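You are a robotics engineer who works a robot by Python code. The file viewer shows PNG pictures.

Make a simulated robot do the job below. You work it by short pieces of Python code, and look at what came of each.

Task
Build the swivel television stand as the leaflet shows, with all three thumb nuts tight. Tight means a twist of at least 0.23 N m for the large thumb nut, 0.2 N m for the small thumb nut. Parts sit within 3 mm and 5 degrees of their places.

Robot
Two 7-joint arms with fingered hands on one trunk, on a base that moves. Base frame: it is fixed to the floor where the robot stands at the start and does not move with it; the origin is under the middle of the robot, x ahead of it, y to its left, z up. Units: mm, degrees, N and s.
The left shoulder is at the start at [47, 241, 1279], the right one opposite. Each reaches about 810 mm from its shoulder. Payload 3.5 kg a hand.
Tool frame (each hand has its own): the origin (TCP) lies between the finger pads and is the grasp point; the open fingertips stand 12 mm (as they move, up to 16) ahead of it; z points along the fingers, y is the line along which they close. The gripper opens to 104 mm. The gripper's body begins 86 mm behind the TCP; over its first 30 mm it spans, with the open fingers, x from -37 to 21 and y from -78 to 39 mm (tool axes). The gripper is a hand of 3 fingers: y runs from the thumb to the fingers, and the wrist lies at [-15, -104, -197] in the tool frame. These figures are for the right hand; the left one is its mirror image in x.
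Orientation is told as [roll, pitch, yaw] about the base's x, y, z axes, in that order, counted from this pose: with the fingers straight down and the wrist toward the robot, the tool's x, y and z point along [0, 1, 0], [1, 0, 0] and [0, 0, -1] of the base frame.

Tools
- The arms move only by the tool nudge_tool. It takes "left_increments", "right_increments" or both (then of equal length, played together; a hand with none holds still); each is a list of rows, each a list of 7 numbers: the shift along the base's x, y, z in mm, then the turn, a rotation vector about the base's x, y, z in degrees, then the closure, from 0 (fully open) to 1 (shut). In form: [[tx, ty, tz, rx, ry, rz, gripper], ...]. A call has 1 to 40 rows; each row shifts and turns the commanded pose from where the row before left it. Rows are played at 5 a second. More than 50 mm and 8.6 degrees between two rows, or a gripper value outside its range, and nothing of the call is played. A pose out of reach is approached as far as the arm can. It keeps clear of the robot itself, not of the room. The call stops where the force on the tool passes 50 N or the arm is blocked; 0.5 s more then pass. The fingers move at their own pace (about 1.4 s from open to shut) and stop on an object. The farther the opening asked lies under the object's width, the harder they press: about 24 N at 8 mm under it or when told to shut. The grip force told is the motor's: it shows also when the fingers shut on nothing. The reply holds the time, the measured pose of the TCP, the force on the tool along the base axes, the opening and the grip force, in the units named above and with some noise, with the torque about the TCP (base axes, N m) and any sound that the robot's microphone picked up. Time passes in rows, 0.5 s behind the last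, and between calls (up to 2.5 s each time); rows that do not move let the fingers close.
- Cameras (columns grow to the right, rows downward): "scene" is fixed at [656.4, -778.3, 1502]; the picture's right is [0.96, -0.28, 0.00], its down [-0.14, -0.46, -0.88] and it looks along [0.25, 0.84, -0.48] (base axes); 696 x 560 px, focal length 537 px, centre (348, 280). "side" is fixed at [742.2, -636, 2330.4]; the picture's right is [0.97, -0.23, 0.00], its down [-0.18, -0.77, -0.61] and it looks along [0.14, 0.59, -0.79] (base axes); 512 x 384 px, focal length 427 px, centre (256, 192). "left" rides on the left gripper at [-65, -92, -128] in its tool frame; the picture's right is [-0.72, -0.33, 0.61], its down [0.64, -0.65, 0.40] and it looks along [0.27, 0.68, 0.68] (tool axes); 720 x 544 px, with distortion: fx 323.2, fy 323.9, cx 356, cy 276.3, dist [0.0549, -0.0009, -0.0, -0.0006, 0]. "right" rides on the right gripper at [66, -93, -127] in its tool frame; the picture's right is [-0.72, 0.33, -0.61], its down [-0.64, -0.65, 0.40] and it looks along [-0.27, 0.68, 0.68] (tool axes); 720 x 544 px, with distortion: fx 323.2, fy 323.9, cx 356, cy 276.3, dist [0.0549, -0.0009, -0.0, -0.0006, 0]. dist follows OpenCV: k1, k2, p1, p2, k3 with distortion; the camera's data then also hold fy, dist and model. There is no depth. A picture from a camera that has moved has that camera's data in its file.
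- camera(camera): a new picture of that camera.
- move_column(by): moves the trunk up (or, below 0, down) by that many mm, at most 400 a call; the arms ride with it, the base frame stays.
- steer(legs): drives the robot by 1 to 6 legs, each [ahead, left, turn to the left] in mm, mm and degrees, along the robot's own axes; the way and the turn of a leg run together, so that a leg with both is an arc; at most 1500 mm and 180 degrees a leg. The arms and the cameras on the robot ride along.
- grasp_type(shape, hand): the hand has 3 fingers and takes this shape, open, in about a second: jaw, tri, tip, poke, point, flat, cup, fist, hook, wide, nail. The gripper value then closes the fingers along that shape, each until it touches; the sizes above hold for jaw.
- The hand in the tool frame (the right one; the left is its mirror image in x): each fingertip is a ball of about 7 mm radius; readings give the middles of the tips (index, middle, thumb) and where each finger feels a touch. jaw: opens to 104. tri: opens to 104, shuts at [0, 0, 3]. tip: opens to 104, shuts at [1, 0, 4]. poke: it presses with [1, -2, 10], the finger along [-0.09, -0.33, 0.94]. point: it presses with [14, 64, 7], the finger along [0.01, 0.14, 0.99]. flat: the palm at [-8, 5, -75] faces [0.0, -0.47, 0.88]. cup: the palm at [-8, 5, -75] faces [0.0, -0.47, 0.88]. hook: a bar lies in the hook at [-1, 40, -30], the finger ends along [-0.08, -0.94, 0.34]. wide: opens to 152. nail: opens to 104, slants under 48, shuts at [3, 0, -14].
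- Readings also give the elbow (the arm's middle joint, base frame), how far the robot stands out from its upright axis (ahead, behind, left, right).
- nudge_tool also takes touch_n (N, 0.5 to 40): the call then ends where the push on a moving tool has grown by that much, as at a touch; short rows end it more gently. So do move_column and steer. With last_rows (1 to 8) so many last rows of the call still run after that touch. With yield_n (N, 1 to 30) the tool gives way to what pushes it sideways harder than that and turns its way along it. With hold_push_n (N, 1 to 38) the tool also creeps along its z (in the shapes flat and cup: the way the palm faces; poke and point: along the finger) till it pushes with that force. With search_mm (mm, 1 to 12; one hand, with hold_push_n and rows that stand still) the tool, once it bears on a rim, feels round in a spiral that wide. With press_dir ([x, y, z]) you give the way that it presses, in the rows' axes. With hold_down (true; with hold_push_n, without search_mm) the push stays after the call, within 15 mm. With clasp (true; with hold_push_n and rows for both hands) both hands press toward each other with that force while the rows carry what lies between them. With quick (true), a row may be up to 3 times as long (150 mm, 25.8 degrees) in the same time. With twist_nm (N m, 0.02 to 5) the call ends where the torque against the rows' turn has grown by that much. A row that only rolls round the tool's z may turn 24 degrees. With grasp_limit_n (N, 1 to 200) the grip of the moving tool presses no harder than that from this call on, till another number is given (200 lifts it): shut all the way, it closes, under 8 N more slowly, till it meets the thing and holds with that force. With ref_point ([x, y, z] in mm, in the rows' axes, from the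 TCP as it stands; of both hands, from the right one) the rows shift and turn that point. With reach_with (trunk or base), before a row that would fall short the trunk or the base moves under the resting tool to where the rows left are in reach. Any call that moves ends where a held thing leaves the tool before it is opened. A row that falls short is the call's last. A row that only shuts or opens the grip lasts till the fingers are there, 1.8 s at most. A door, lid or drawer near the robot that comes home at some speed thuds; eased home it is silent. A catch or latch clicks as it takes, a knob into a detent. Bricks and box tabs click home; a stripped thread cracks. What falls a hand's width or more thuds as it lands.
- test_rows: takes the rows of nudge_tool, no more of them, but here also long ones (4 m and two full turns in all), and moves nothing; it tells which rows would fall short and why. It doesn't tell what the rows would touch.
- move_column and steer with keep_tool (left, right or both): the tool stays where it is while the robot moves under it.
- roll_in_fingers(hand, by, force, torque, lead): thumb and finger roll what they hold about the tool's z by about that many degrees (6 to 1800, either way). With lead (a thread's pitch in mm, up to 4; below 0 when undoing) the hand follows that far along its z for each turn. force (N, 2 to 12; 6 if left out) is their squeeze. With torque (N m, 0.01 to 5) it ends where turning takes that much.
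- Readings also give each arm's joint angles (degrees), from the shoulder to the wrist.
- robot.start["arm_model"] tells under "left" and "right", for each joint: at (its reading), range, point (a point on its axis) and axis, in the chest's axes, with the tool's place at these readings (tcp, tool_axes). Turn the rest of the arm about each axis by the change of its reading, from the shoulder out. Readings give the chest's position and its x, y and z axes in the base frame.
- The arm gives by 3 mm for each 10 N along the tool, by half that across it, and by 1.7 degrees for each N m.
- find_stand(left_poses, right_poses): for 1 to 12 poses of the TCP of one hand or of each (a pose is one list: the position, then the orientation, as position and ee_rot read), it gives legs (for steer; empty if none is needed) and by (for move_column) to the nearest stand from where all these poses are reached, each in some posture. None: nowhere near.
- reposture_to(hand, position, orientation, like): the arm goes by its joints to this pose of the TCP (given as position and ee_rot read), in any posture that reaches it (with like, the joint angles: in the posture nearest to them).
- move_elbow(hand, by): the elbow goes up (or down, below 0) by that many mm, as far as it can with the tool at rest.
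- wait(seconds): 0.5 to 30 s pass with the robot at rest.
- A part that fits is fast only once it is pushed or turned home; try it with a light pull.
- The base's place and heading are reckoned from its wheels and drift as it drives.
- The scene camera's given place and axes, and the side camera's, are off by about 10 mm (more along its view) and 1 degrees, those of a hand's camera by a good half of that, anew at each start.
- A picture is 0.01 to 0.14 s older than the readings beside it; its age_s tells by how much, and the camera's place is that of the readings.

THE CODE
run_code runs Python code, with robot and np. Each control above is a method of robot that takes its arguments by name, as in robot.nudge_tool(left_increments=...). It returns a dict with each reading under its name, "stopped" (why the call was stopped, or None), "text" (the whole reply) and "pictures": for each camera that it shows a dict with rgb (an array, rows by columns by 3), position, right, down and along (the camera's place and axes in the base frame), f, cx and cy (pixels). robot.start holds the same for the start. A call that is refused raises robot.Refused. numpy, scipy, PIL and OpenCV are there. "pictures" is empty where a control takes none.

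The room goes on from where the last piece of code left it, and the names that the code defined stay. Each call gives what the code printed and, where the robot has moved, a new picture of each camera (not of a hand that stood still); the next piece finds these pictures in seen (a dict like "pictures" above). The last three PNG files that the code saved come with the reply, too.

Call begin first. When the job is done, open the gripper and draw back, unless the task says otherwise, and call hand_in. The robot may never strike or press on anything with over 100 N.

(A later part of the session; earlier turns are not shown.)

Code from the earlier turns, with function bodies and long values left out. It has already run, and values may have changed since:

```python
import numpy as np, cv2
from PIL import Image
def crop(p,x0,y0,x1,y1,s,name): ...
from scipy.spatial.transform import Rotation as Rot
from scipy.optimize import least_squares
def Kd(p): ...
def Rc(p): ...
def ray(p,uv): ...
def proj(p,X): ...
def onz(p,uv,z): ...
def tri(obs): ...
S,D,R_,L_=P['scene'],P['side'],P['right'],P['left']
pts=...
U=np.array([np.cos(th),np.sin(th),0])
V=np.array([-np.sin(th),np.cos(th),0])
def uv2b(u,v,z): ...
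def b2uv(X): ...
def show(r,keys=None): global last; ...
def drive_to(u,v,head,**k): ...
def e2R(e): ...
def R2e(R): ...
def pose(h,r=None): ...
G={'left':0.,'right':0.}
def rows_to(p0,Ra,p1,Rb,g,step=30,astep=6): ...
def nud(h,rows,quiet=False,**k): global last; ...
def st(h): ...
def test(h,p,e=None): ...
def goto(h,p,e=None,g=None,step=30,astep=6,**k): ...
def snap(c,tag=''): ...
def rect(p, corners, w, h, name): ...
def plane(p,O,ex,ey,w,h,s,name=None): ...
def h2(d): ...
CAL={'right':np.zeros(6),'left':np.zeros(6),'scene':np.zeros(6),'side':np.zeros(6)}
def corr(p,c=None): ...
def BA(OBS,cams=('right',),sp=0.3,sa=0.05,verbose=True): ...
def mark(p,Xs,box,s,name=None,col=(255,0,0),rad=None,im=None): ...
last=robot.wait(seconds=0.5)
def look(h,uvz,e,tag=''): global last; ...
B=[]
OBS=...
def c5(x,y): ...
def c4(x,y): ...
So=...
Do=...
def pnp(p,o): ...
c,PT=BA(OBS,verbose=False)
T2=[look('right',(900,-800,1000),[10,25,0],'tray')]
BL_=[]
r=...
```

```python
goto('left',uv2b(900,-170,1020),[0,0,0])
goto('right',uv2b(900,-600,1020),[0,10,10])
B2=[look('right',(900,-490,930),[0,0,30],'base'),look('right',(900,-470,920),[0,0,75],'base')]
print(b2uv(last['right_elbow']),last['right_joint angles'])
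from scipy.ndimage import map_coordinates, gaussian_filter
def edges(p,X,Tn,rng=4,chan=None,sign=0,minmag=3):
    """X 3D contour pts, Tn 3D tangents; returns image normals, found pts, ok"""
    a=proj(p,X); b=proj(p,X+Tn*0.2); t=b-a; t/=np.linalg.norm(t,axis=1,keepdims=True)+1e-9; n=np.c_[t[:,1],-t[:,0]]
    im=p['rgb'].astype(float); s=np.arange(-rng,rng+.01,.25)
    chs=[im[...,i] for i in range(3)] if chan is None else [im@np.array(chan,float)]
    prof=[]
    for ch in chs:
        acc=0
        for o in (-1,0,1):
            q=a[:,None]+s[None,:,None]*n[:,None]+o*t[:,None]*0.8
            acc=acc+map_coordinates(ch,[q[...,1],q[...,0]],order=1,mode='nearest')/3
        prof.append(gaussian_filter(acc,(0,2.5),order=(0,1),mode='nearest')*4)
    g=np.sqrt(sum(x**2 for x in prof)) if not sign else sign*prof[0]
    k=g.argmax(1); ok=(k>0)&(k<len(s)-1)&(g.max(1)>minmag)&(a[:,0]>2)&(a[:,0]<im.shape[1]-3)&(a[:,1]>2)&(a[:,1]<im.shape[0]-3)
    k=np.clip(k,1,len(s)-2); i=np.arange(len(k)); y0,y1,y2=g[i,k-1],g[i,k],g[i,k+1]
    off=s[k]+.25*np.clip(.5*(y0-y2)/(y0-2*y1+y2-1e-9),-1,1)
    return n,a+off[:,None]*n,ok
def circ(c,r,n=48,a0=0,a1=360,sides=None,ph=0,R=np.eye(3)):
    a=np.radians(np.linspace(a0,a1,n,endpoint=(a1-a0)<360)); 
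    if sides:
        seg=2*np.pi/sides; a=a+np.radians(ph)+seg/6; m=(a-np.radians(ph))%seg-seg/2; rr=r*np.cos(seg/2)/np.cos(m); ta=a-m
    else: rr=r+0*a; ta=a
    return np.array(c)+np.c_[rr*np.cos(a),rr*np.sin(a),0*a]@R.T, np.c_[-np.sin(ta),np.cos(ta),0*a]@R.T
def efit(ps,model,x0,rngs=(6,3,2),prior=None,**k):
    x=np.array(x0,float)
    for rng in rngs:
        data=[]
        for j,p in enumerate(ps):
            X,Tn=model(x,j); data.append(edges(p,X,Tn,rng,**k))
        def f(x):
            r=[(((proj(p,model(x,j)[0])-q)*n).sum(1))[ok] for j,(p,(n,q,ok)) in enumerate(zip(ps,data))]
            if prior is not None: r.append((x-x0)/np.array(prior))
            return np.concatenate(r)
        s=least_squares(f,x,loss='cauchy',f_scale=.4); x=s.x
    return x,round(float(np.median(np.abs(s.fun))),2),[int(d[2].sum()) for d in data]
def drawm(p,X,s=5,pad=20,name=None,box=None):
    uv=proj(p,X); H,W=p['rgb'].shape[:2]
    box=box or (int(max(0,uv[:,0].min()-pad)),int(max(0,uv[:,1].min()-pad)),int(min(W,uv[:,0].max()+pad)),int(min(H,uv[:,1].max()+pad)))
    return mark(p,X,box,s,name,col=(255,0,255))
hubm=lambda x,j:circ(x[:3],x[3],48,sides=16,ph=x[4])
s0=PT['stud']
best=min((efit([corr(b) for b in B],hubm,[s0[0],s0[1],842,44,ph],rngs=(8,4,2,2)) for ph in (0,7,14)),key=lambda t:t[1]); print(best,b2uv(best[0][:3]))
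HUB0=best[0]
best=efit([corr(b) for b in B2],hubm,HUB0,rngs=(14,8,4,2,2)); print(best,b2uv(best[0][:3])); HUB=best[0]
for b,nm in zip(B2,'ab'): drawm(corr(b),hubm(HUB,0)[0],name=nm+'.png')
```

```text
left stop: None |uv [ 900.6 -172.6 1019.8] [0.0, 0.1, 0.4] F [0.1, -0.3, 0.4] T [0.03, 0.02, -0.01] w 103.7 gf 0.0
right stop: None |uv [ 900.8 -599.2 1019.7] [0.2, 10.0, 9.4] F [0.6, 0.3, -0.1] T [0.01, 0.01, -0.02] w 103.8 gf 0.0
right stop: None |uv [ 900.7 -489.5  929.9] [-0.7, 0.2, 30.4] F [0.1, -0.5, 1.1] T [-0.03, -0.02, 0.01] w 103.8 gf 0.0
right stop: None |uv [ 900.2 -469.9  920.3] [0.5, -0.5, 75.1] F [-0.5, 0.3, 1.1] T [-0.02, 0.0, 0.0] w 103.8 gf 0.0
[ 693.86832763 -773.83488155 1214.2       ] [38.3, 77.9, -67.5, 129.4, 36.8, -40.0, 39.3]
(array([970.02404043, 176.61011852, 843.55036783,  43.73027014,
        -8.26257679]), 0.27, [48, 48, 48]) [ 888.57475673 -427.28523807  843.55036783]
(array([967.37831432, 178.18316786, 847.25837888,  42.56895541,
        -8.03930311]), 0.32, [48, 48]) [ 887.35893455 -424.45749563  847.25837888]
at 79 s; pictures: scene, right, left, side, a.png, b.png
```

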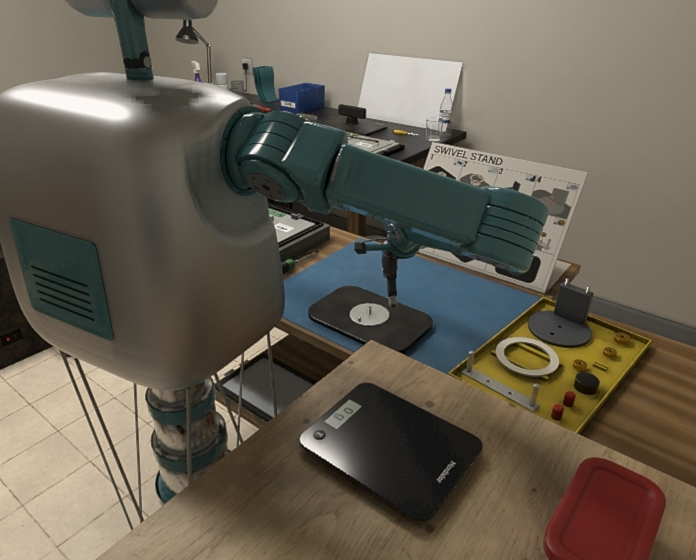

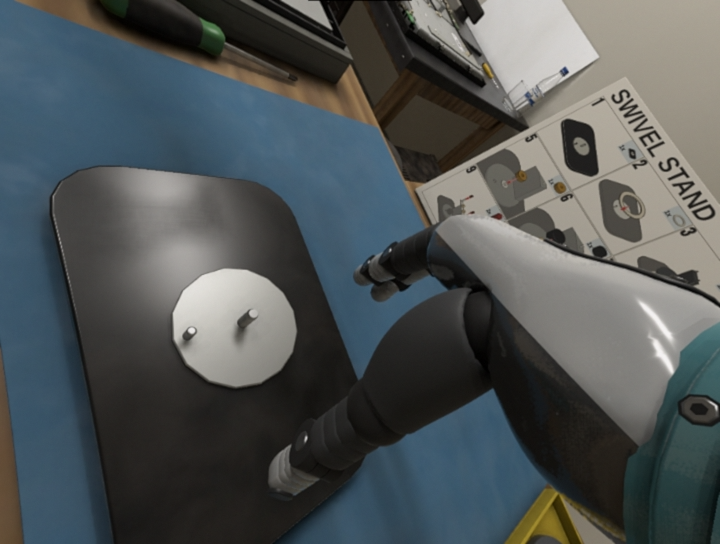

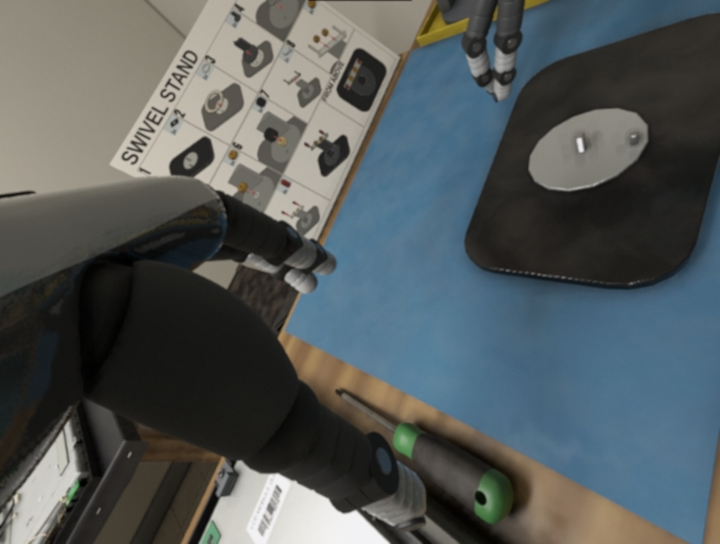

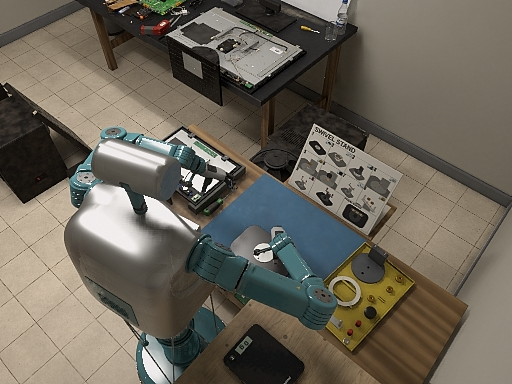

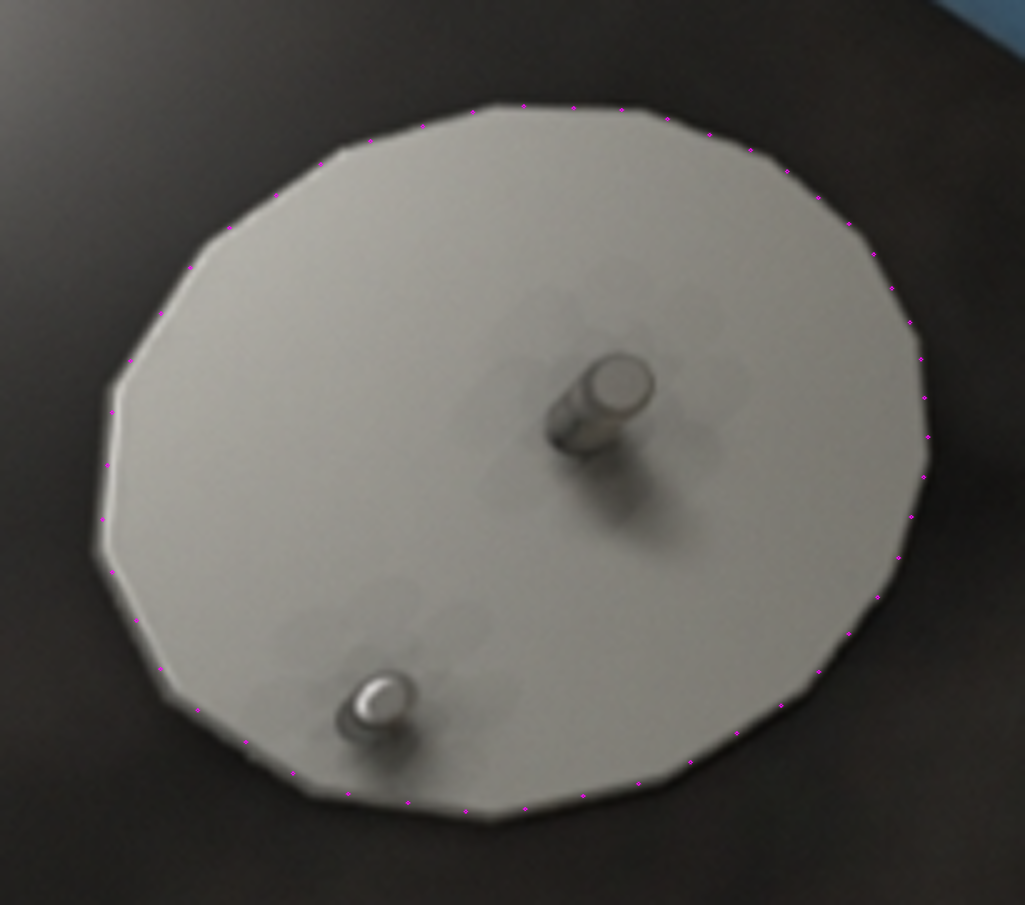

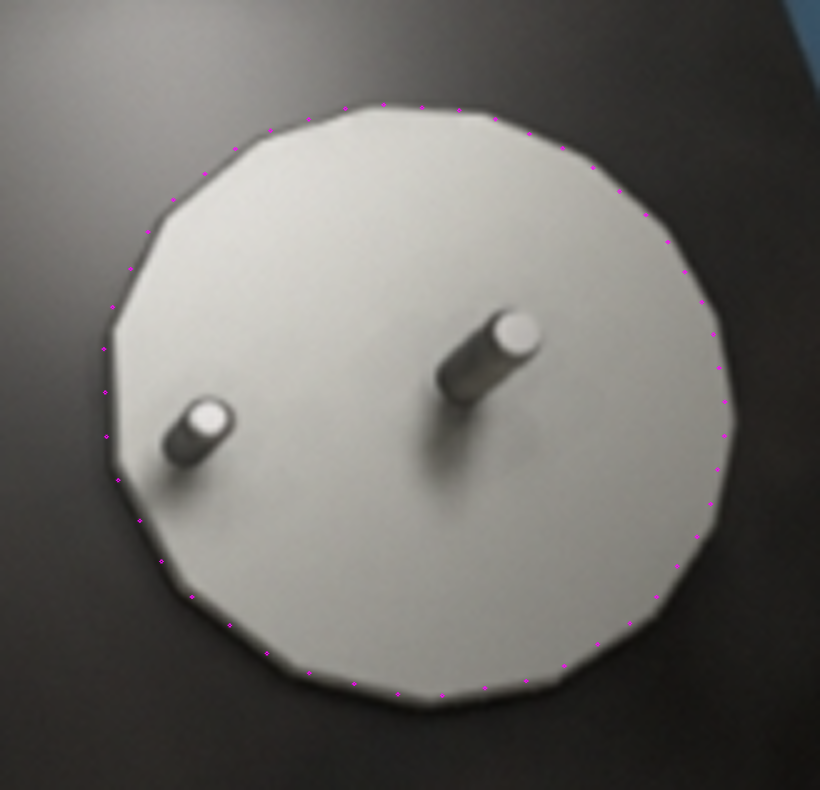

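```python
def hubobs(p,x0):
    q=corr(p)
    m=lambda x,j:circ([x[0],x[1],843.5],x[2],48,sides=16,ph=x[3],R=Rot.from_rotvec([x[4],x[5],0],degrees=True).as_matrix())
    x,e,n=efit([q],m,[x0[0],x0[1],43.7,-8.2,0,0],rngs=(25,14,8,4,2,2),prior=[50,50,5,5,1,1],chan=(.33,.33,.33),minmag=12)
    Rm=Rot.from_rotvec([x[4],x[5],0],degrees=True).as_matrix()
    vs={f'h{i}':proj(q,np.array([x[0],x[1],843.5])+Rm@np.array([np.cos(a),np.sin(a),0])*x[2])[0] for i,a in enumerate(np.radians(x[3]+np.arange(4)*90))}
    print(x.round(2),e,n); return vs
Lp=dict(seen['left']);Lp['cam']='left'
for i in range(3): OBS[7+i][1].update(hubobs(B[i],HUB0))
def hL(d): return {k:(np.array(v)+[540,0])/2-.25 for k,v in d.items()}
NEW=[(T2[0],{k:np.array(v)-.25 for k,v in dict(nL=(358.5,130),nS1=(358.5,179.5),nS2=(335.5,242),r1=(361.5,344),bR=(271.5,399),bL=(220,401.5),tc=(259.8,151.5),tp=(257.8,182),BR=(395,116),BL=(184,61.5),FL=(126.5,465),pL=(151.5,416),lBR=(174.5,36)).items()}),
 (B2[0],hubobs(B2[0],HUB)),(B2[1],{**hubobs(B2[1],HUB),'stud':np.array((253.3,314)),'pin':np.array((191.7,331)),'matBL':np.array((378,127)),'lBL':np.array((416,189))})]
for b,o in zip(BL_+[Lp],[hL(dict(stud=(478,585),pin=(611,665),lBR=(301,33))),hL(dict(tc=(55,242),tp=(86,220),FL=(452,64),pL=(331,19))),{**hL(dict(stud=(487,586),pin=(577,691))),'lBL':np.array((209.5,136))},dict(lBL=None)]):
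    o={k:v for k,v in o.items() if v is not None}
    if b is Lp: o=dict(lBR=np.array((401,55)),matBL=np.array((285,332)))
    NEW.append((b,{**hubobs(b,HUB),**o}))
```

```text
[ 9.7028e+02  1.7674e+02  4.3570e+01 -8.1000e+00  1.0000e-01  2.2000e-01] 0.07 [48]
[ 9.6945e+02  1.7633e+02  4.3210e+01 -8.1700e+00  3.0000e-02 -2.0000e-02] 0.07 [48]
[ 9.7009e+02  1.7651e+02  4.3880e+01 -8.4200e+00  3.0000e-02  2.0000e-02] 0.05 [48]
[ 9.6837e+02  1.7869e+02  4.3270e+01 -7.9000e+00  1.5000e-01  2.2000e-01] 0.08 [48]
[ 9.6959e+02  1.8003e+02  4.3300e+01 -7.9900e+00  7.0000e-02 -1.0000e-02] 0.09 [48]
[ 9.6379e+02  1.7930e+02  4.6420e+01 -8.2300e+00  7.7000e-01 -2.5000e-01] 0.07 [48]
[ 9.6827e+02  1.8269e+02  4.7030e+01 -8.1200e+00 -7.0000e-02 -7.9000e-01] 0.05 [48]
[ 9.6699e+02  1.8107e+02  4.6770e+01 -8.2900e+00 -4.0000e-02  1.0000e-02] 0.08 [48]
[ 9.6672e+02  1.7531e+02  4.6110e+01 -8.1400e+00 -1.4000e-01 -1.0800e+00] 0.06 [48]
at 79 s; pictures: none, as the robot has not moved
```

```python
def shift(p,g):
    q=dict(p); Rz=Rot.from_euler('z',g[2],degrees=True).as_matrix(); c0=np.array([1000,0,0.])
    q['position']=Rz@(np.array(p['position'])-c0)+c0+[g[0],g[1],0]
    for k in ('right','down','along'): q[k]=Rz@np.array(p[k])
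    return q
def BA2(OLD,NEW,sp=0.8,sa=0.12):
    AL=OLD+NEW; cams=['right','left']; n=len(AL)
    names=sorted({k for _,o in AL for k in o if sum(k in o2 for _,o2 in AL)>1})
    X0=np.array([tri([(corr(p),o[k]) for p,o in AL if k in o])[0] for k in names])
    def un(x): return x[:12].reshape(2,6),x[12:15],x[15:15+6*n].reshape(n,6),x[15+6*n:].reshape(-1,3)
    def f(x,split=False):
        c,g,e,X=un(x); res=[]
        for i,(p,o) in enumerate(AL):
            q=corr(p,c[cams.index(p['cam'])]+e[i]); 
            if i<len(OLD): q=shift(q,g)
            ks=[k for k in o if k in names]
            res.append(((proj(q,X[[names.index(k) for k in ks]])-np.array([o[k] for k in ks]))/0.4).ravel())
        if split: return res
        return np.concatenate(res+[(c/[.7,.7,.7,6,6,6]).ravel(),(e/[sa,sa,sa,sp,sp,sp]).ravel()])
    s=least_squares(f,np.r_[CAL['right'],CAL['left'],0,0,0,np.zeros(6*n),X0.ravel()],loss='soft_l1',max_nfev=30)
    c,g,e,X=un(s.x); cov=np.linalg.inv(s.jac.T@s.jac)
    print('cal',c.round(2),'sd',np.sqrt(np.diag(cov))[:15].round(2),g.round(2)); print('rms px',[round(float(np.sqrt((r**2).mean())*.4),2) for r in f(s.x,True)]); print(e.round(2))
    return c,g,e,dict(zip(names,X))
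c,gs,ee,PT=BA2(OBS,NEW); CAL['right'],CAL['left']=c
print({k:b2uv(v).round(1).tolist() for k,v in PT.items()})
last=robot.wait(seconds=0.5); p=snap('left'); tp,tR=pose('left')
tips=np.array(last['left_fingertips'])@tR.T+tp
im=mark(p,tips,(260,220,460,544),3,rad=7); mark(corr(p),tips,(260,220,460,544),3,'a.png',col=(0,255,0),rad=7,im=im);
```

```text
cal [[-0.04 -0.23 -0.2   8.93 -8.12 -9.4 ]
 [ 0.33 -0.29  0.2   4.1  -1.89 14.85]] sd [0.16 0.13 0.13 0.96 1.09 1.19 0.18 0.21 0.17 1.39 1.19 1.39 0.76 0.74
 0.1 ] [0.24 2.82 0.25]
rms px [0.36, 0.37, 0.38, 0.41, 0.4, 0.25, 0.35, 0.17, 0.28, 0.31, 0.27, 0.14, 0.28, 0.39, 0.21, 0.34, 0.42]
[[ 0.07  0.05 -0.03 -0.7   0.06  0.13]
 [ 0.05 -0.04  0.01 -0.01  0.52  0.45]
 [-0.07  0.12 -0.    1.04 -0.34  0.24]
 [-0.06 -0.07  0.07 -0.06 -0.03  0.03]
 [ 0.06 -0.07 -0.1   0.7  -0.18 -0.12]
 [-0.06 -0.03  0.09  0.21  0.51  0.51]
 [ 0.04 -0.06 -0.1  -0.33 -0.2  -0.49]
 [-0.04  0.01 -0.05 -0.31  0.3  -0.57]
 [ 0.02  0.04  0.07  0.55 -0.01  0.03]
 [-0.08  0.06  0.   -0.73 -0.16  0.91]
 [ 0.04 -0.01  0.02 -0.26 -0.01  0.02]
 [-0.03 -0.04 -0.05  0.59 -0.96 -0.61]
 [ 0.06  0.05  0.04 -0.23  0.23 -0.61]
 [-0.1   0.    0.04 -0.38 -0.26 -0.04]
 [-0.03  0.    0.04  0.22  0.51  0.23]
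 [ 0.02 -0.32 -0.04  0.54  0.03 -0.01]
 [ 0.14  0.18 -0.03 -0.27 -0.26 -0.07]]
{'BL': [1201.0, -696.1, 841.1], 'BR': [1180.1, -935.7, 837.9], 'FL': [821.4, -659.9, 838.0], 'FR': [799.8, -898.6, 840.3], 'bL': [857.9, -726.3, 829.8], 'bR': [853.8, -772.3, 830.4], 'cap': [962.8, -874.7, 840.8], 'h0': [922.1, -454.1, 840.2], 'h1': [921.3, -391.2, 839.4], 'h2': [858.2, -392.4, 839.3], 'h3': [859.3, -455.3, 840.1], 'lBL': [1226.8, -269.8, 833.1], 'lBR': [1240.1, -685.8, 828.5], 'matBL': [1218.2, -142.8, 823.1], 'nL': [1153.9, -884.2, 839.2], 'nS1': [1090.8, -879.4, 836.8], 'nS2': [1011.4, -845.1, 838.2], 'pL': [861.6, -683.3, 876.2], 'pR': [849.7, -815.6, 874.1], 'pin': [854.0, -423.8, 849.4], 'r1': [897.5, -863.1, 848.1], 'r2': [851.9, -859.0, 847.8], 'sL': [1163.0, -749.4, 924.3], 'sR': [1158.4, -795.6, 923.8], 'stud': [890.0, -423.3, 859.1], 'tc': [1114.3, -767.4, 835.2], 'tp': [1077.9, -764.0, 835.7], 'w': [820.0, -866.3, 828.3]}
at 79 s; pictures: scene, side, a.png
```

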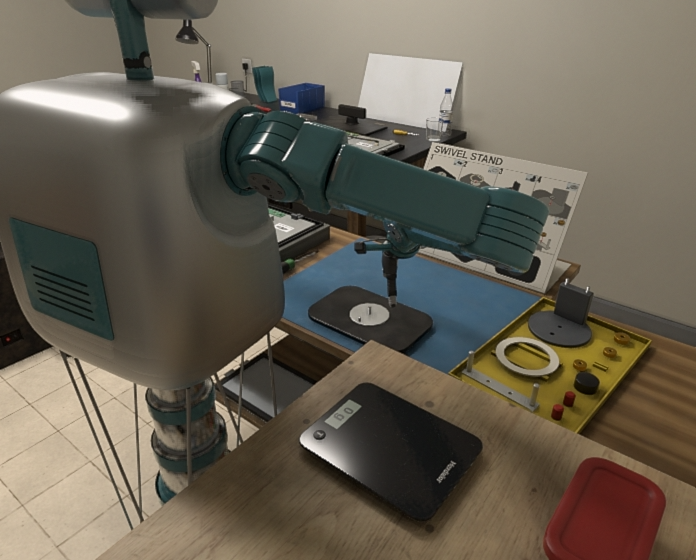

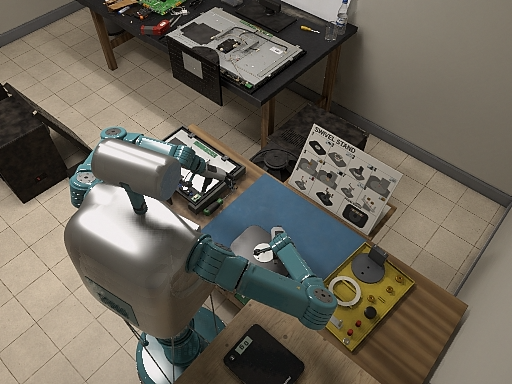

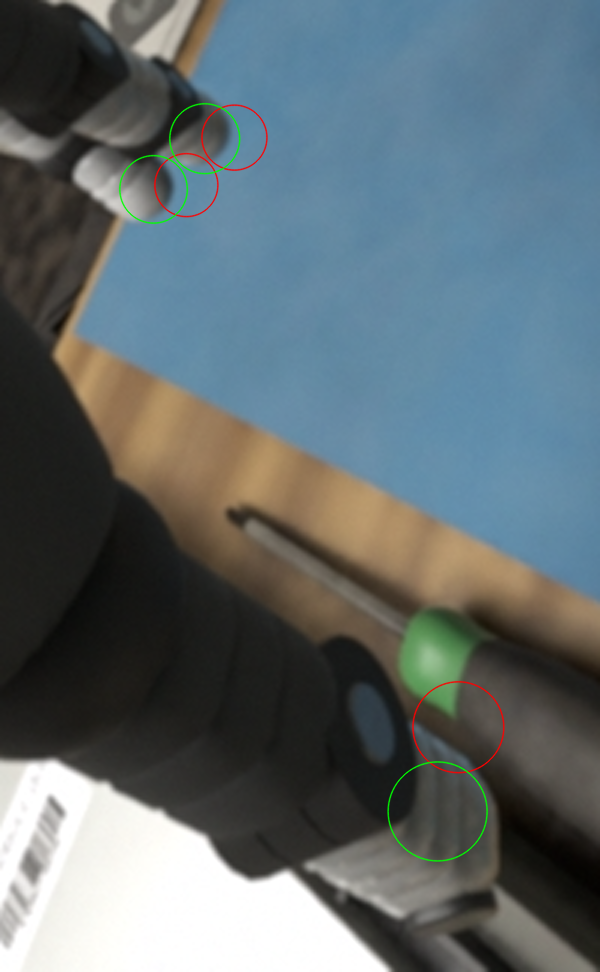

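```python
np.set_printoptions(suppress=True,precision=2,linewidth=160)
TV=[shift(corr(p,CAL['right']+ee[i]),gs) for i,(p,o) in enumerate(OBS[:7])]+[corr(T2[0],CAL['right']+ee[10])]
def rm(x,j):
    a,b=circ(x[:3],x[3],60); c,d=circ(x[:3],x[4],40); return np.r_[a,c],np.r_[b,d]
c0=onz(TV[7],(247,283),840)
x,e,n=efit(TV,rm,[*c0,60,46],rngs=(10,6,3,2),chan=(0,0,1),minmag=10); print(x,b2uv(x[:3]),e,n); RING=x
drawm(TV[6],rm(x,0)[0],s=4,name='a.png')
plane(TV[7],uv2b(1220,-640,836),-V,-U,320,440,3,'b.png')
mark(TV[6],[],(0,260,200,460),5,'c.png');
```

```text
[1227.35  -40.4   838.38   60.51   44.93] [ 969.2  -754.1   838.38] 0.16 [100, 33, 80, 68, 72, 100, 65, 100]
at 79 s; pictures: a.png, b.png, c.png
```

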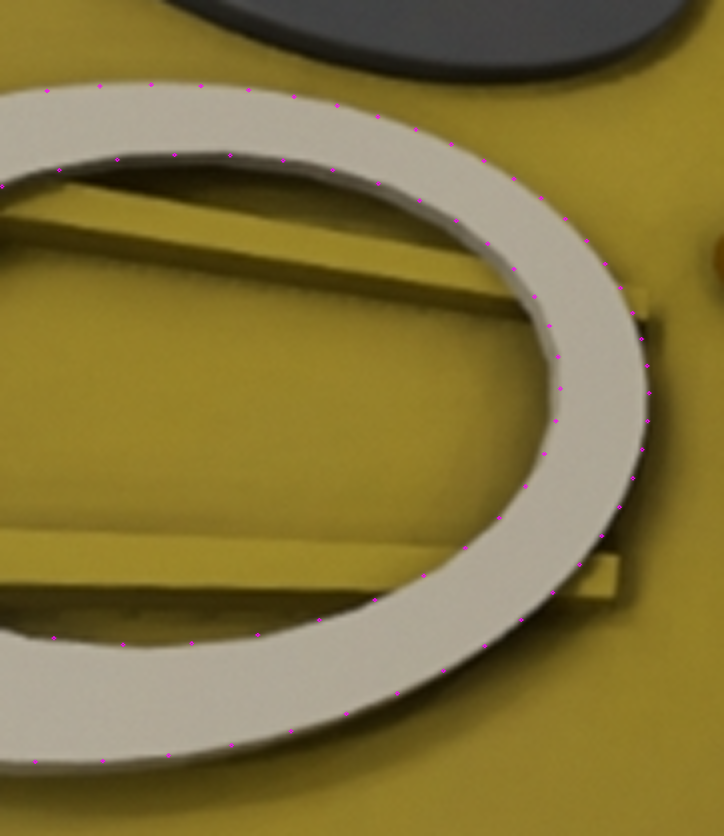

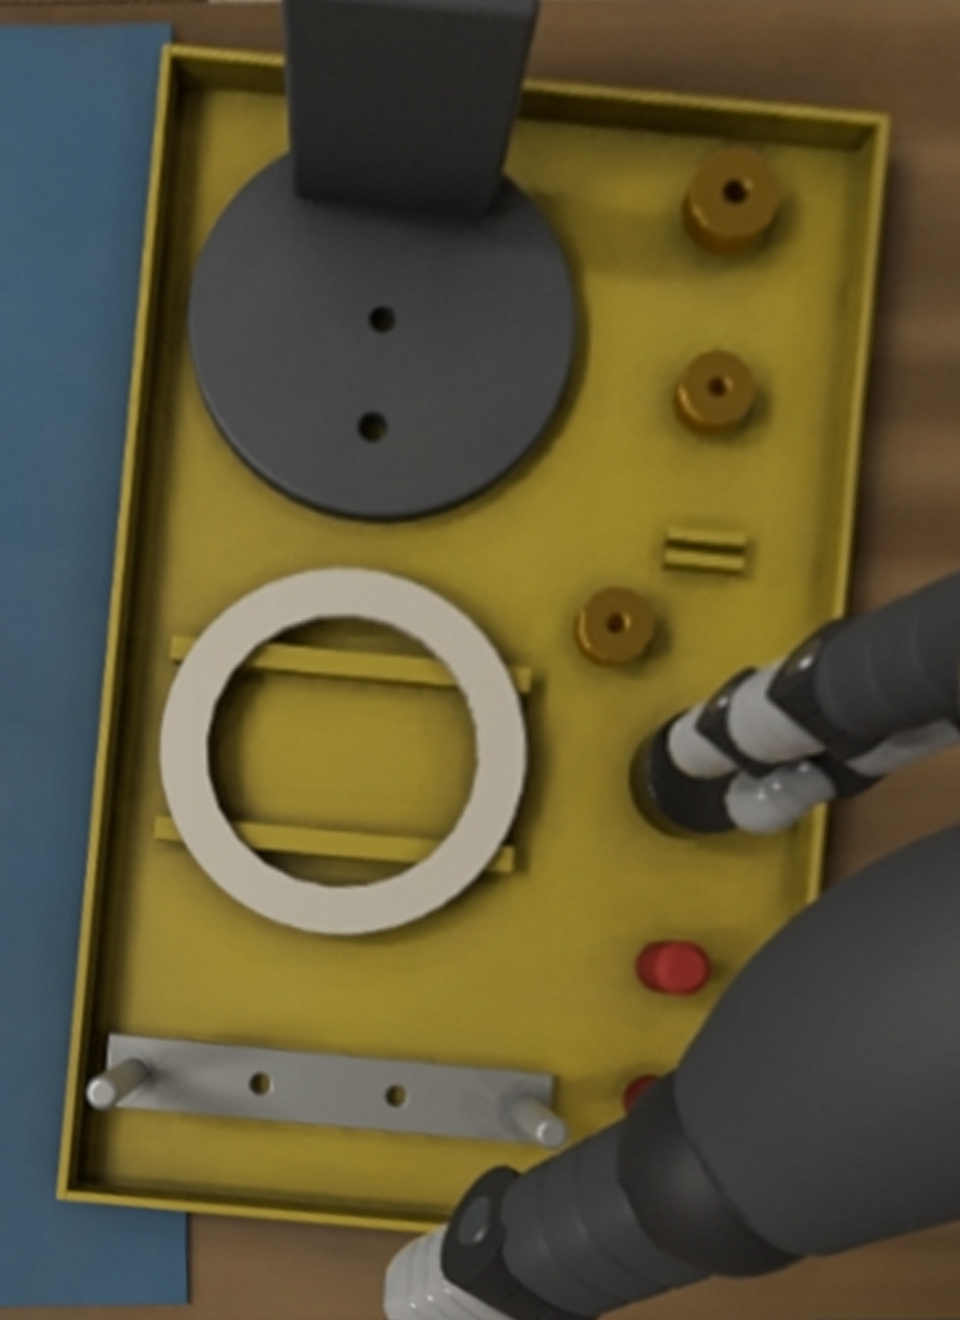

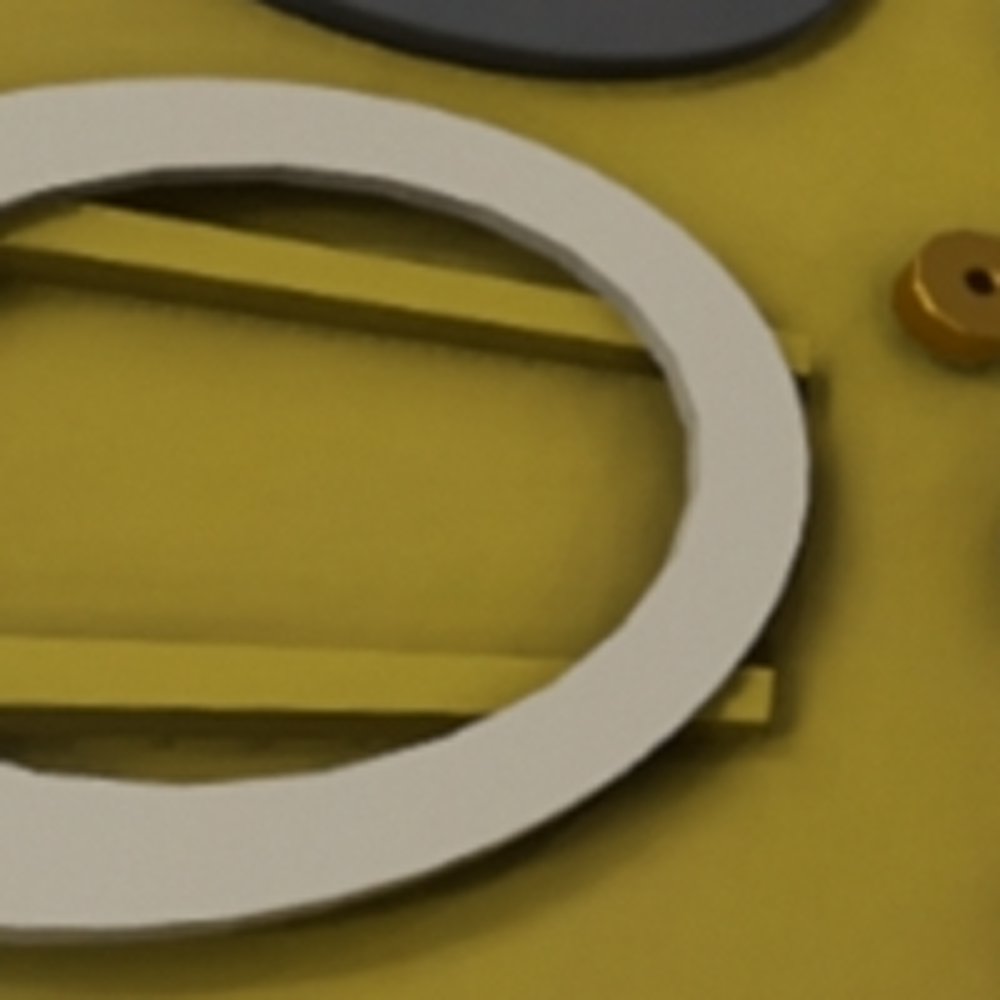

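```python
goto('right',uv2b(930,-600,1000),[0,0,45]); goto('right',uv2b(969,-754,930),[0,0,45])
last=robot.grasp_type(shape='wide',hand='right'); G['right']=0
def grip(h,g,n=1,**k): return nud(h,[[0,0,0,0,0,0,g]]*n,**k)
for g in (0,.1,.15,.2,.25,.12):
    r=grip('right',g,quiet=True); print(g,r['right_grip_width'],r['right_fingertips'])
print(b2uv(last['right_elbow']),last['right_joint angles'])
last=robot.wait(seconds=1); p=corr(snap('right'))
x,e,n=efit([p],rm,RING,rngs=(8,4,2),chan=(0,0,1),minmag=10,prior=[50,50,1,1,1]); print(x,b2uv(x[:3]),e,n)
```

```text
right stop: None |uv [ 928.9 -599.1 1000.2] [0.2, 0.1, 44.9] F [-0.5, -0.6, 0.3] T [-0.01, -0.01, 0.01] w 103.8 gf 0.0
right stop: None |uv [ 969.  -755.   930.4] [-0.1, 0.0, 45.0] F [0.9, 0.2, 0.1] T [-0.02, -0.01, 0.0] w 103.8 gf 0.2
0 151.5 [[6.2, 81.6, -15.8], [-10.8, 82.4, -13.0], [0.5, -82.4, -15.6]]
0.1 137.3 [[5.4, 73.2, -7.8], [-10.5, 75.2, -6.8], [0.1, -75.1, -7.1]]
0.15 128.3 [[6.1, 69.0, -4.4], [-11.0, 71.4, -4.4], [-0.2, -69.0, -4.2]]
0.2 121.9 [[6.2, 67.2, -1.8], [-11.1, 68.6, -2.6], [0.5, -67.9, -3.1]]
0.25 112.8 [[5.6, 63.2, 0.5], [-11.2, 64.6, 1.4], [-0.1, -64.6, -1.0]]
0.12 132.9 [[5.5, 73.1, -5.5], [-11.2, 73.7, -5.7], [0.6, -73.4, -7.1]]
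[ 642.56 -798.86 1293.  ] [33.1, 96.4, -65.8, 95.6, 89.6, -15.9, 4.0]
[1228.32  -39.65  838.39   60.51   44.98] [ 970.43 -754.07  838.39] 0.13 [100]
at 91 s; pictures: scene, right, side
```

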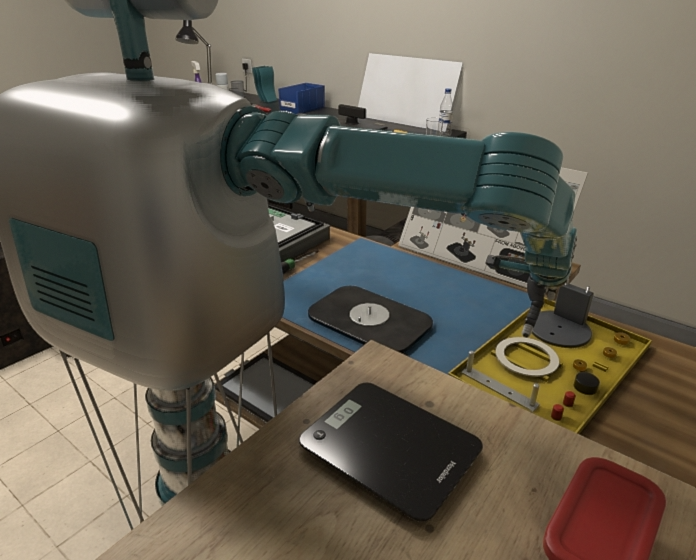

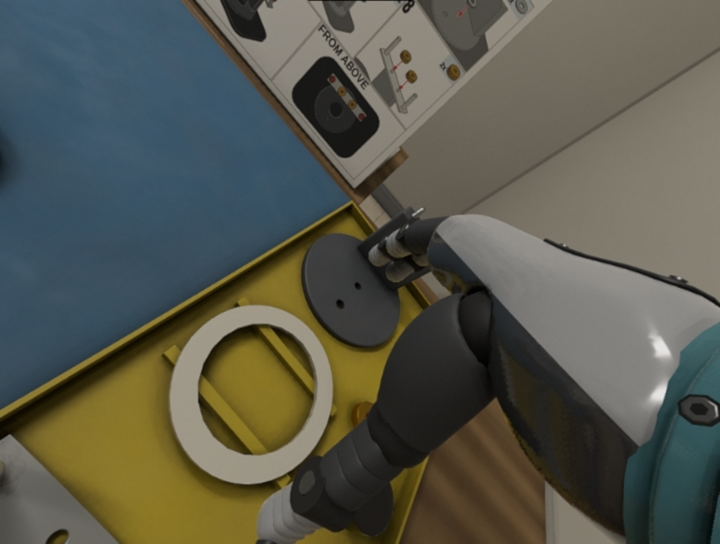

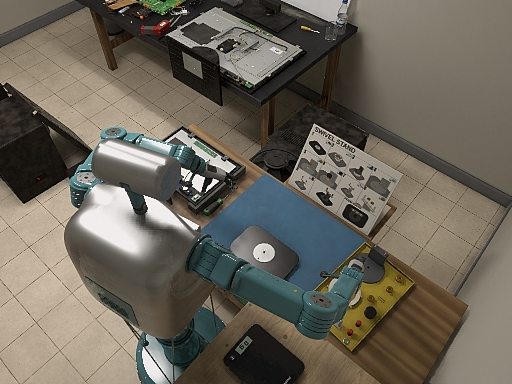

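```python
RING=x
last=robot.move_elbow(hand='right',by=-90); st('right'); print(b2uv(last['right_elbow']),last['right_joint angles'])
Rr=e2R([0,0,45]); tgt=RING[:3]+Rr[:,0]*1.3
goto('right',[tgt[0],tgt[1],860],[0,0,45],step=15); last=robot.wait(seconds=.8); st('right')
p=corr(snap('right')); x,e,n=efit([p],rm,RING,rngs=(8,4,2),chan=(0,0,1),minmag=10,prior=[50,50,1,1,1]); print(x,b2uv(x[:3]),e,n)
tp,tR=pose('right'); print(tR.T@(x[:3]-tp))
```

```text
right stop: None |uv [ 968.5 -755.1  930. ] [-0.2, 0.1, 45.0] F [-0.2, -0.1, 0.8] T [0.03, 0.01, -0.02] w 132.9 gf 0.1
[ 611.1  -803.19 1235.7 ] [125.5, 101.7, -143.9, 95.9, 80.3, -30.8, 0.7]
right stop: None |uv [ 970.2 -752.1  859.4] [-0.2, -0.1, 45.1] F [0.2, 0.3, -0.6] T [0.0, 0.03, 0.01] w 132.9 gf 0.0
right stop: None |uv [ 970.2 -752.3  859.5] [-0.2, -0.1, 45.1] F [0.0, -0.7, -1.3] T [-0.01, 0.03, -0.02] w 132.9 gf 0.0
[1230.26  -40.92  838.53   60.82   45.31] [ 971.25 -756.23  838.53] 0.21 [76]
[-4.02  0.34 20.98]
at 96 s; pictures: scene, right, side
```

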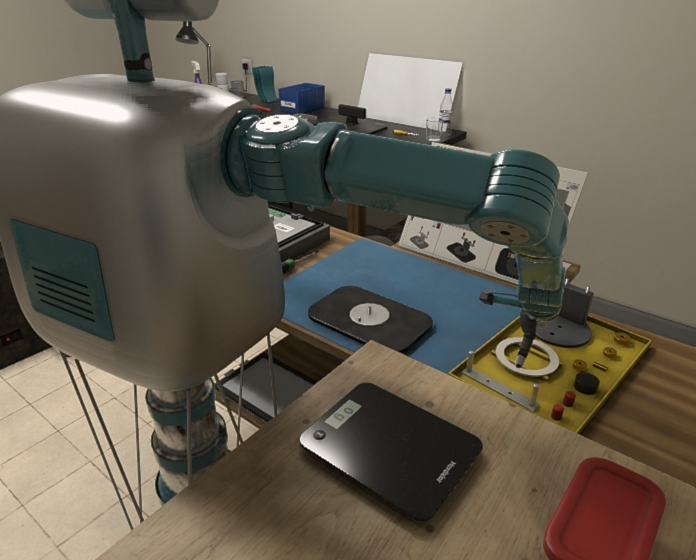

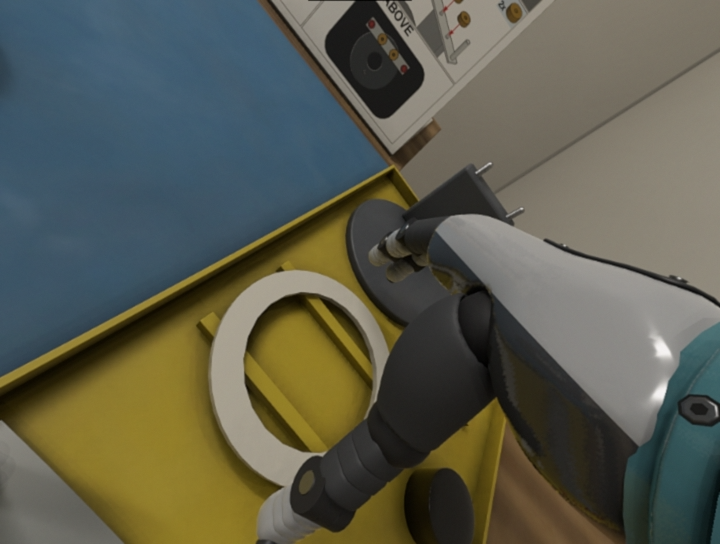

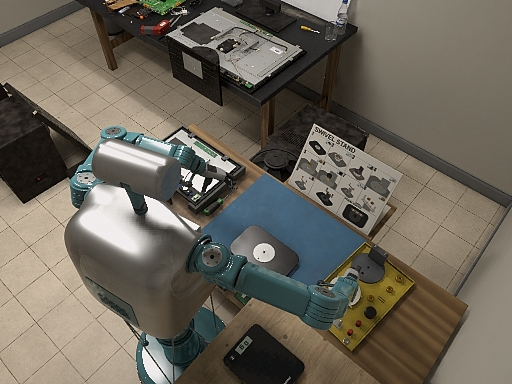

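```python
goto('right',uv2b(960,-740,1000),[0,0,45]); print(last['right_joint angles'])
last=robot.reposture_to(hand='right',position=[float(a) for a in uv2b(950,-720,1000)],orientation=[0,0,42],like=[45,55,-55,95,50,-50,20]); st('right'); print(b2uv(last['right_elbow']),last['right_joint angles'])
```

```text
right stop: None |uv [ 959.4 -740.3 1000.4] [0.2, 0.0, 45.0] F [-0.3, -0.8, -0.5] T [0.01, 0.03, 0.03] w 132.9 gf 0.0
[102.8, 104.5, -113.1, 105.5, 80.5, -39.5, 5.6]
right stop: None |uv [ 949.1 -719.7  999.1] [-0.3, 0.2, 41.9] F [0.1, -0.5, 0.4] T [0.03, -0.03, 0.0] w 132.9 gf 0.0
[ 632.76 -785.3  1371.6 ] [17.9, 110.5, -50.3, 112.3, 69.5, -16.1, 37.5]
at 101 s; pictures: scene, right, side
```

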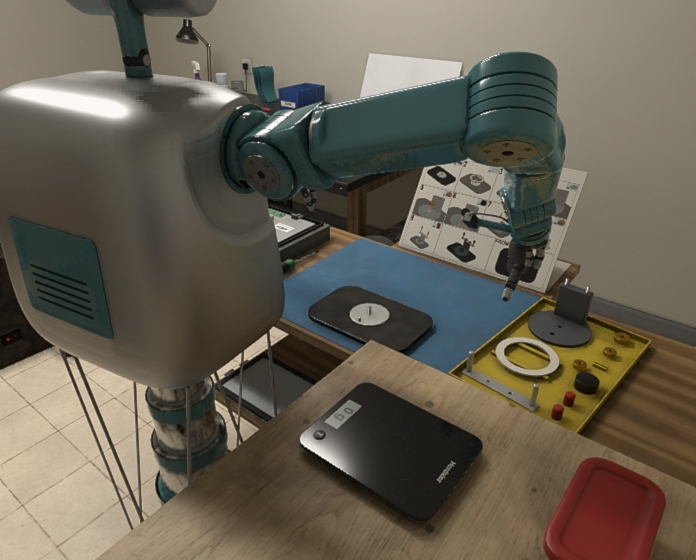

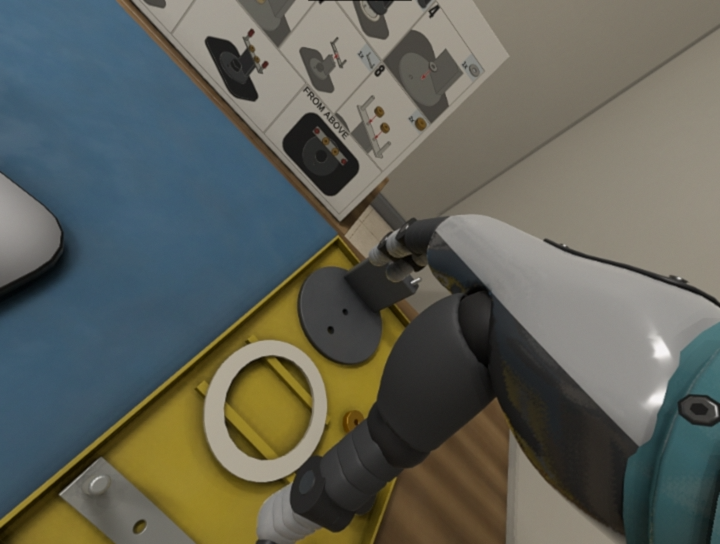

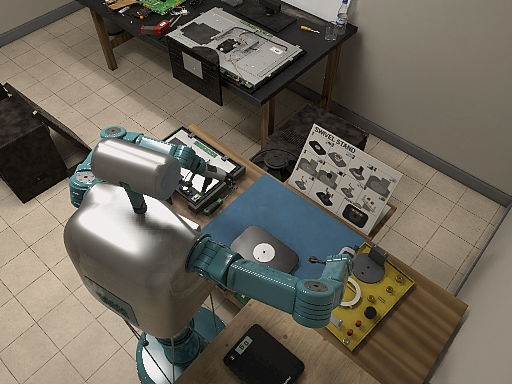

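```python
def settle(t=0.8):
    global last; last=robot.wait(seconds=t); return last
def ringfit(x0,zs=1):
    p=corr(snap('right')); x,e,n=efit([p],rm,x0,rngs=(8,4,2),chan=(0,0,1),minmag=10,prior=[50,50,zs,.3,.3]); tp,tR=pose('right')
    print('ring uv',b2uv(x[:3]),x[3:],e,n,'tool',tR.T@(x[:3]-tp)); return x,p
goto('right',[tgt[0],tgt[1],900],[0,0,45],step=25); goto('right',[tgt[0],tgt[1],855],[0,0,45],step=15); settle(); print(last['right_joint angles'])
x,p=ringfit(RING); tgt=x[:3]+Rr[:,0]*1.3
goto('right',[tgt[0],tgt[1],846],[0,0,45],step=5); settle(); x,p=ringfit(x)
r=nud('right',[[0,0,-1.5,0,0,0,G['right']]]*16,touch_n=2.5); settle(); st('right'); print(last['right_fingertips'])
```

```text
right stop: None |uv [ 970.3 -751.5  901.3] [0.4, -0.2, 44.9] F [0.3, -0.6, 0.8] T [0.01, -0.01, -0.02] w 132.9 gf 0.0
right stop: None |uv [ 971.2 -755.5  853.9] [-0.3, 0.1, 44.9] F [-0.3, -0.2, -0.6] T [-0.04, 0.0, 0.0] w 132.9 gf 0.0
[8.4, 84.3, -45.2, 84.8, 86.0, -11.9, 0.9]
ring uv [ 970.75 -755.6   838.37] [60.47 45.03] 0.2 [75] tool [-0.05 -0.55 15.74]
right stop: None |uv [ 969.  -754.1  845.1] [-0.1, -0.1, 45.3] F [0.0, 0.3, -0.3] T [-0.03, 0.01, 0.0] w 132.9 gf 0.0
ring uv [ 970.65 -753.6   838.69] [60.48 45.1 ] 0.19 [67] tool [0.02 1.61 6.52]
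right stop: stopped in row 16 (right hand): the force on the tool changed by as much as was asked; the commanded pose now lies on the row's line, as far along as the tool got |uv [ 968.8 -753.7  826.1] [-0.1, -0.2, 45.3] F [-0.3, -0.5, 0.3] T [0.02, -0.03, 0.03] w 132.9 gf 0.0
   right_touch [None, [-9.8, 79.2, -0.7], None]
right stop: None |uv [ 969.  -753.7  826.2] [-0.1, -0.2, 45.3] F [-1.3, -0.1, 0.1] T [0.03, -0.02, 0.05] w 132.9 gf 0.1
   right_touch [None, [-10.8, 78.5, -2.3], None]
[[5.5, 73.1, -5.5], [-11.2, 73.7, -5.7], [-0.1, -74.7, -7.2]]
at 110 s; pictures: scene, right, side
```

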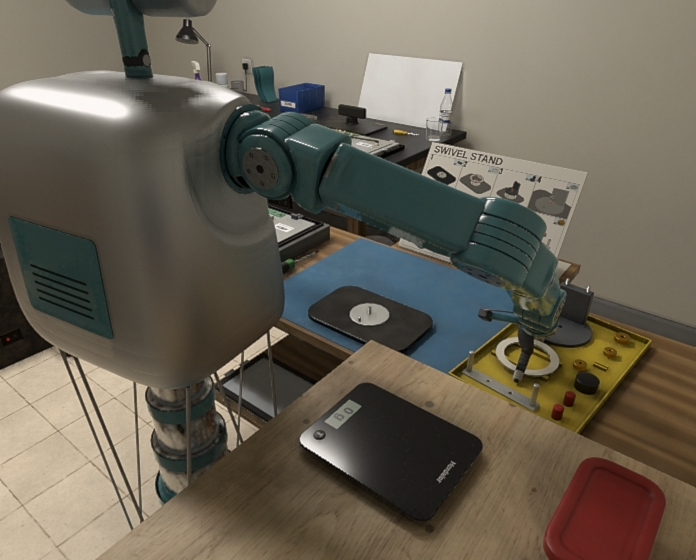

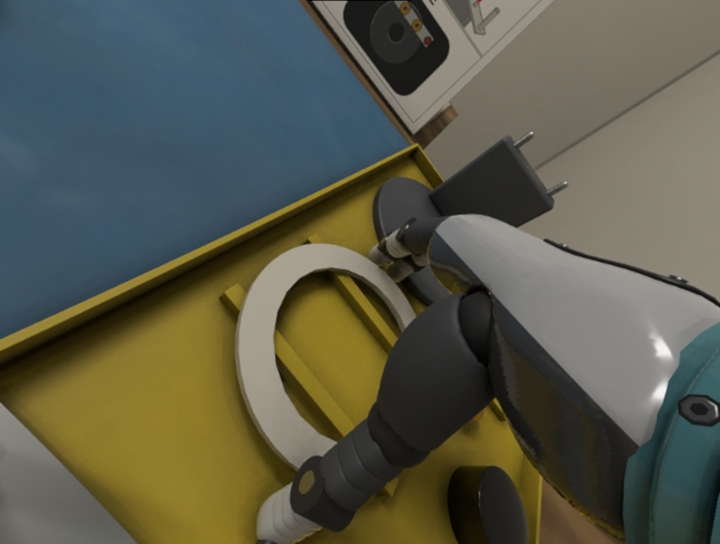

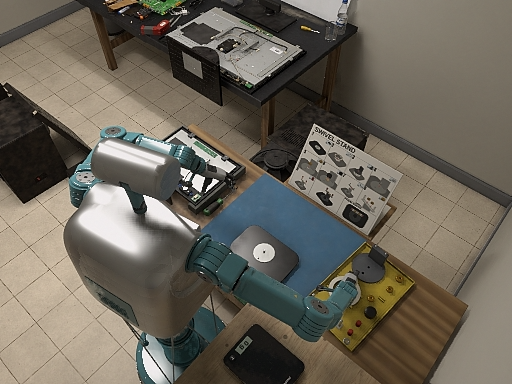

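```python
x,p=ringfit(x,3); tp,tR=pose('right'); tips=np.array(last['right_fingertips'])@tR.T+tp
im=mark(p,tips,(340,160,480,320),7,rad=7,col=(0,255,0)); mark(p,circ(PT['tc'],64,120)[0],(340,160,480,320),7,'a.png',im=im)
ttm=lambda x,j:circ(x[:3],x[3],40,a0=110,a1=320)
xt,e,n=efit(TV[5:8]+[TV[0],TV[2],TV[4]],ttm,[*PT['tc'],64],rngs=(3,2),prior=[.3,.3,.3,5]); print(b2uv(xt[:3]),xt[3],e,n)
sp=corr(shift(snap('scene'),gs)); 
im=mark(sp,tips,(485,310,585,400),10,rad=7,col=(0,255,0)); mark(sp,rm(x,0)[0],(485,310,585,400),10,'b.png',im=im);
```

```text
ring uv [ 969.53 -754.76  839.78] [60.49 45.11] 0.22 [62] tool [ -1.19   0.44 -13.57]
[1113.98 -767.23  834.18] 64.47546759050545 0.22 [40, 32, 40, 40, 40, 35]
at 110 s; pictures: a.png, b.png
```

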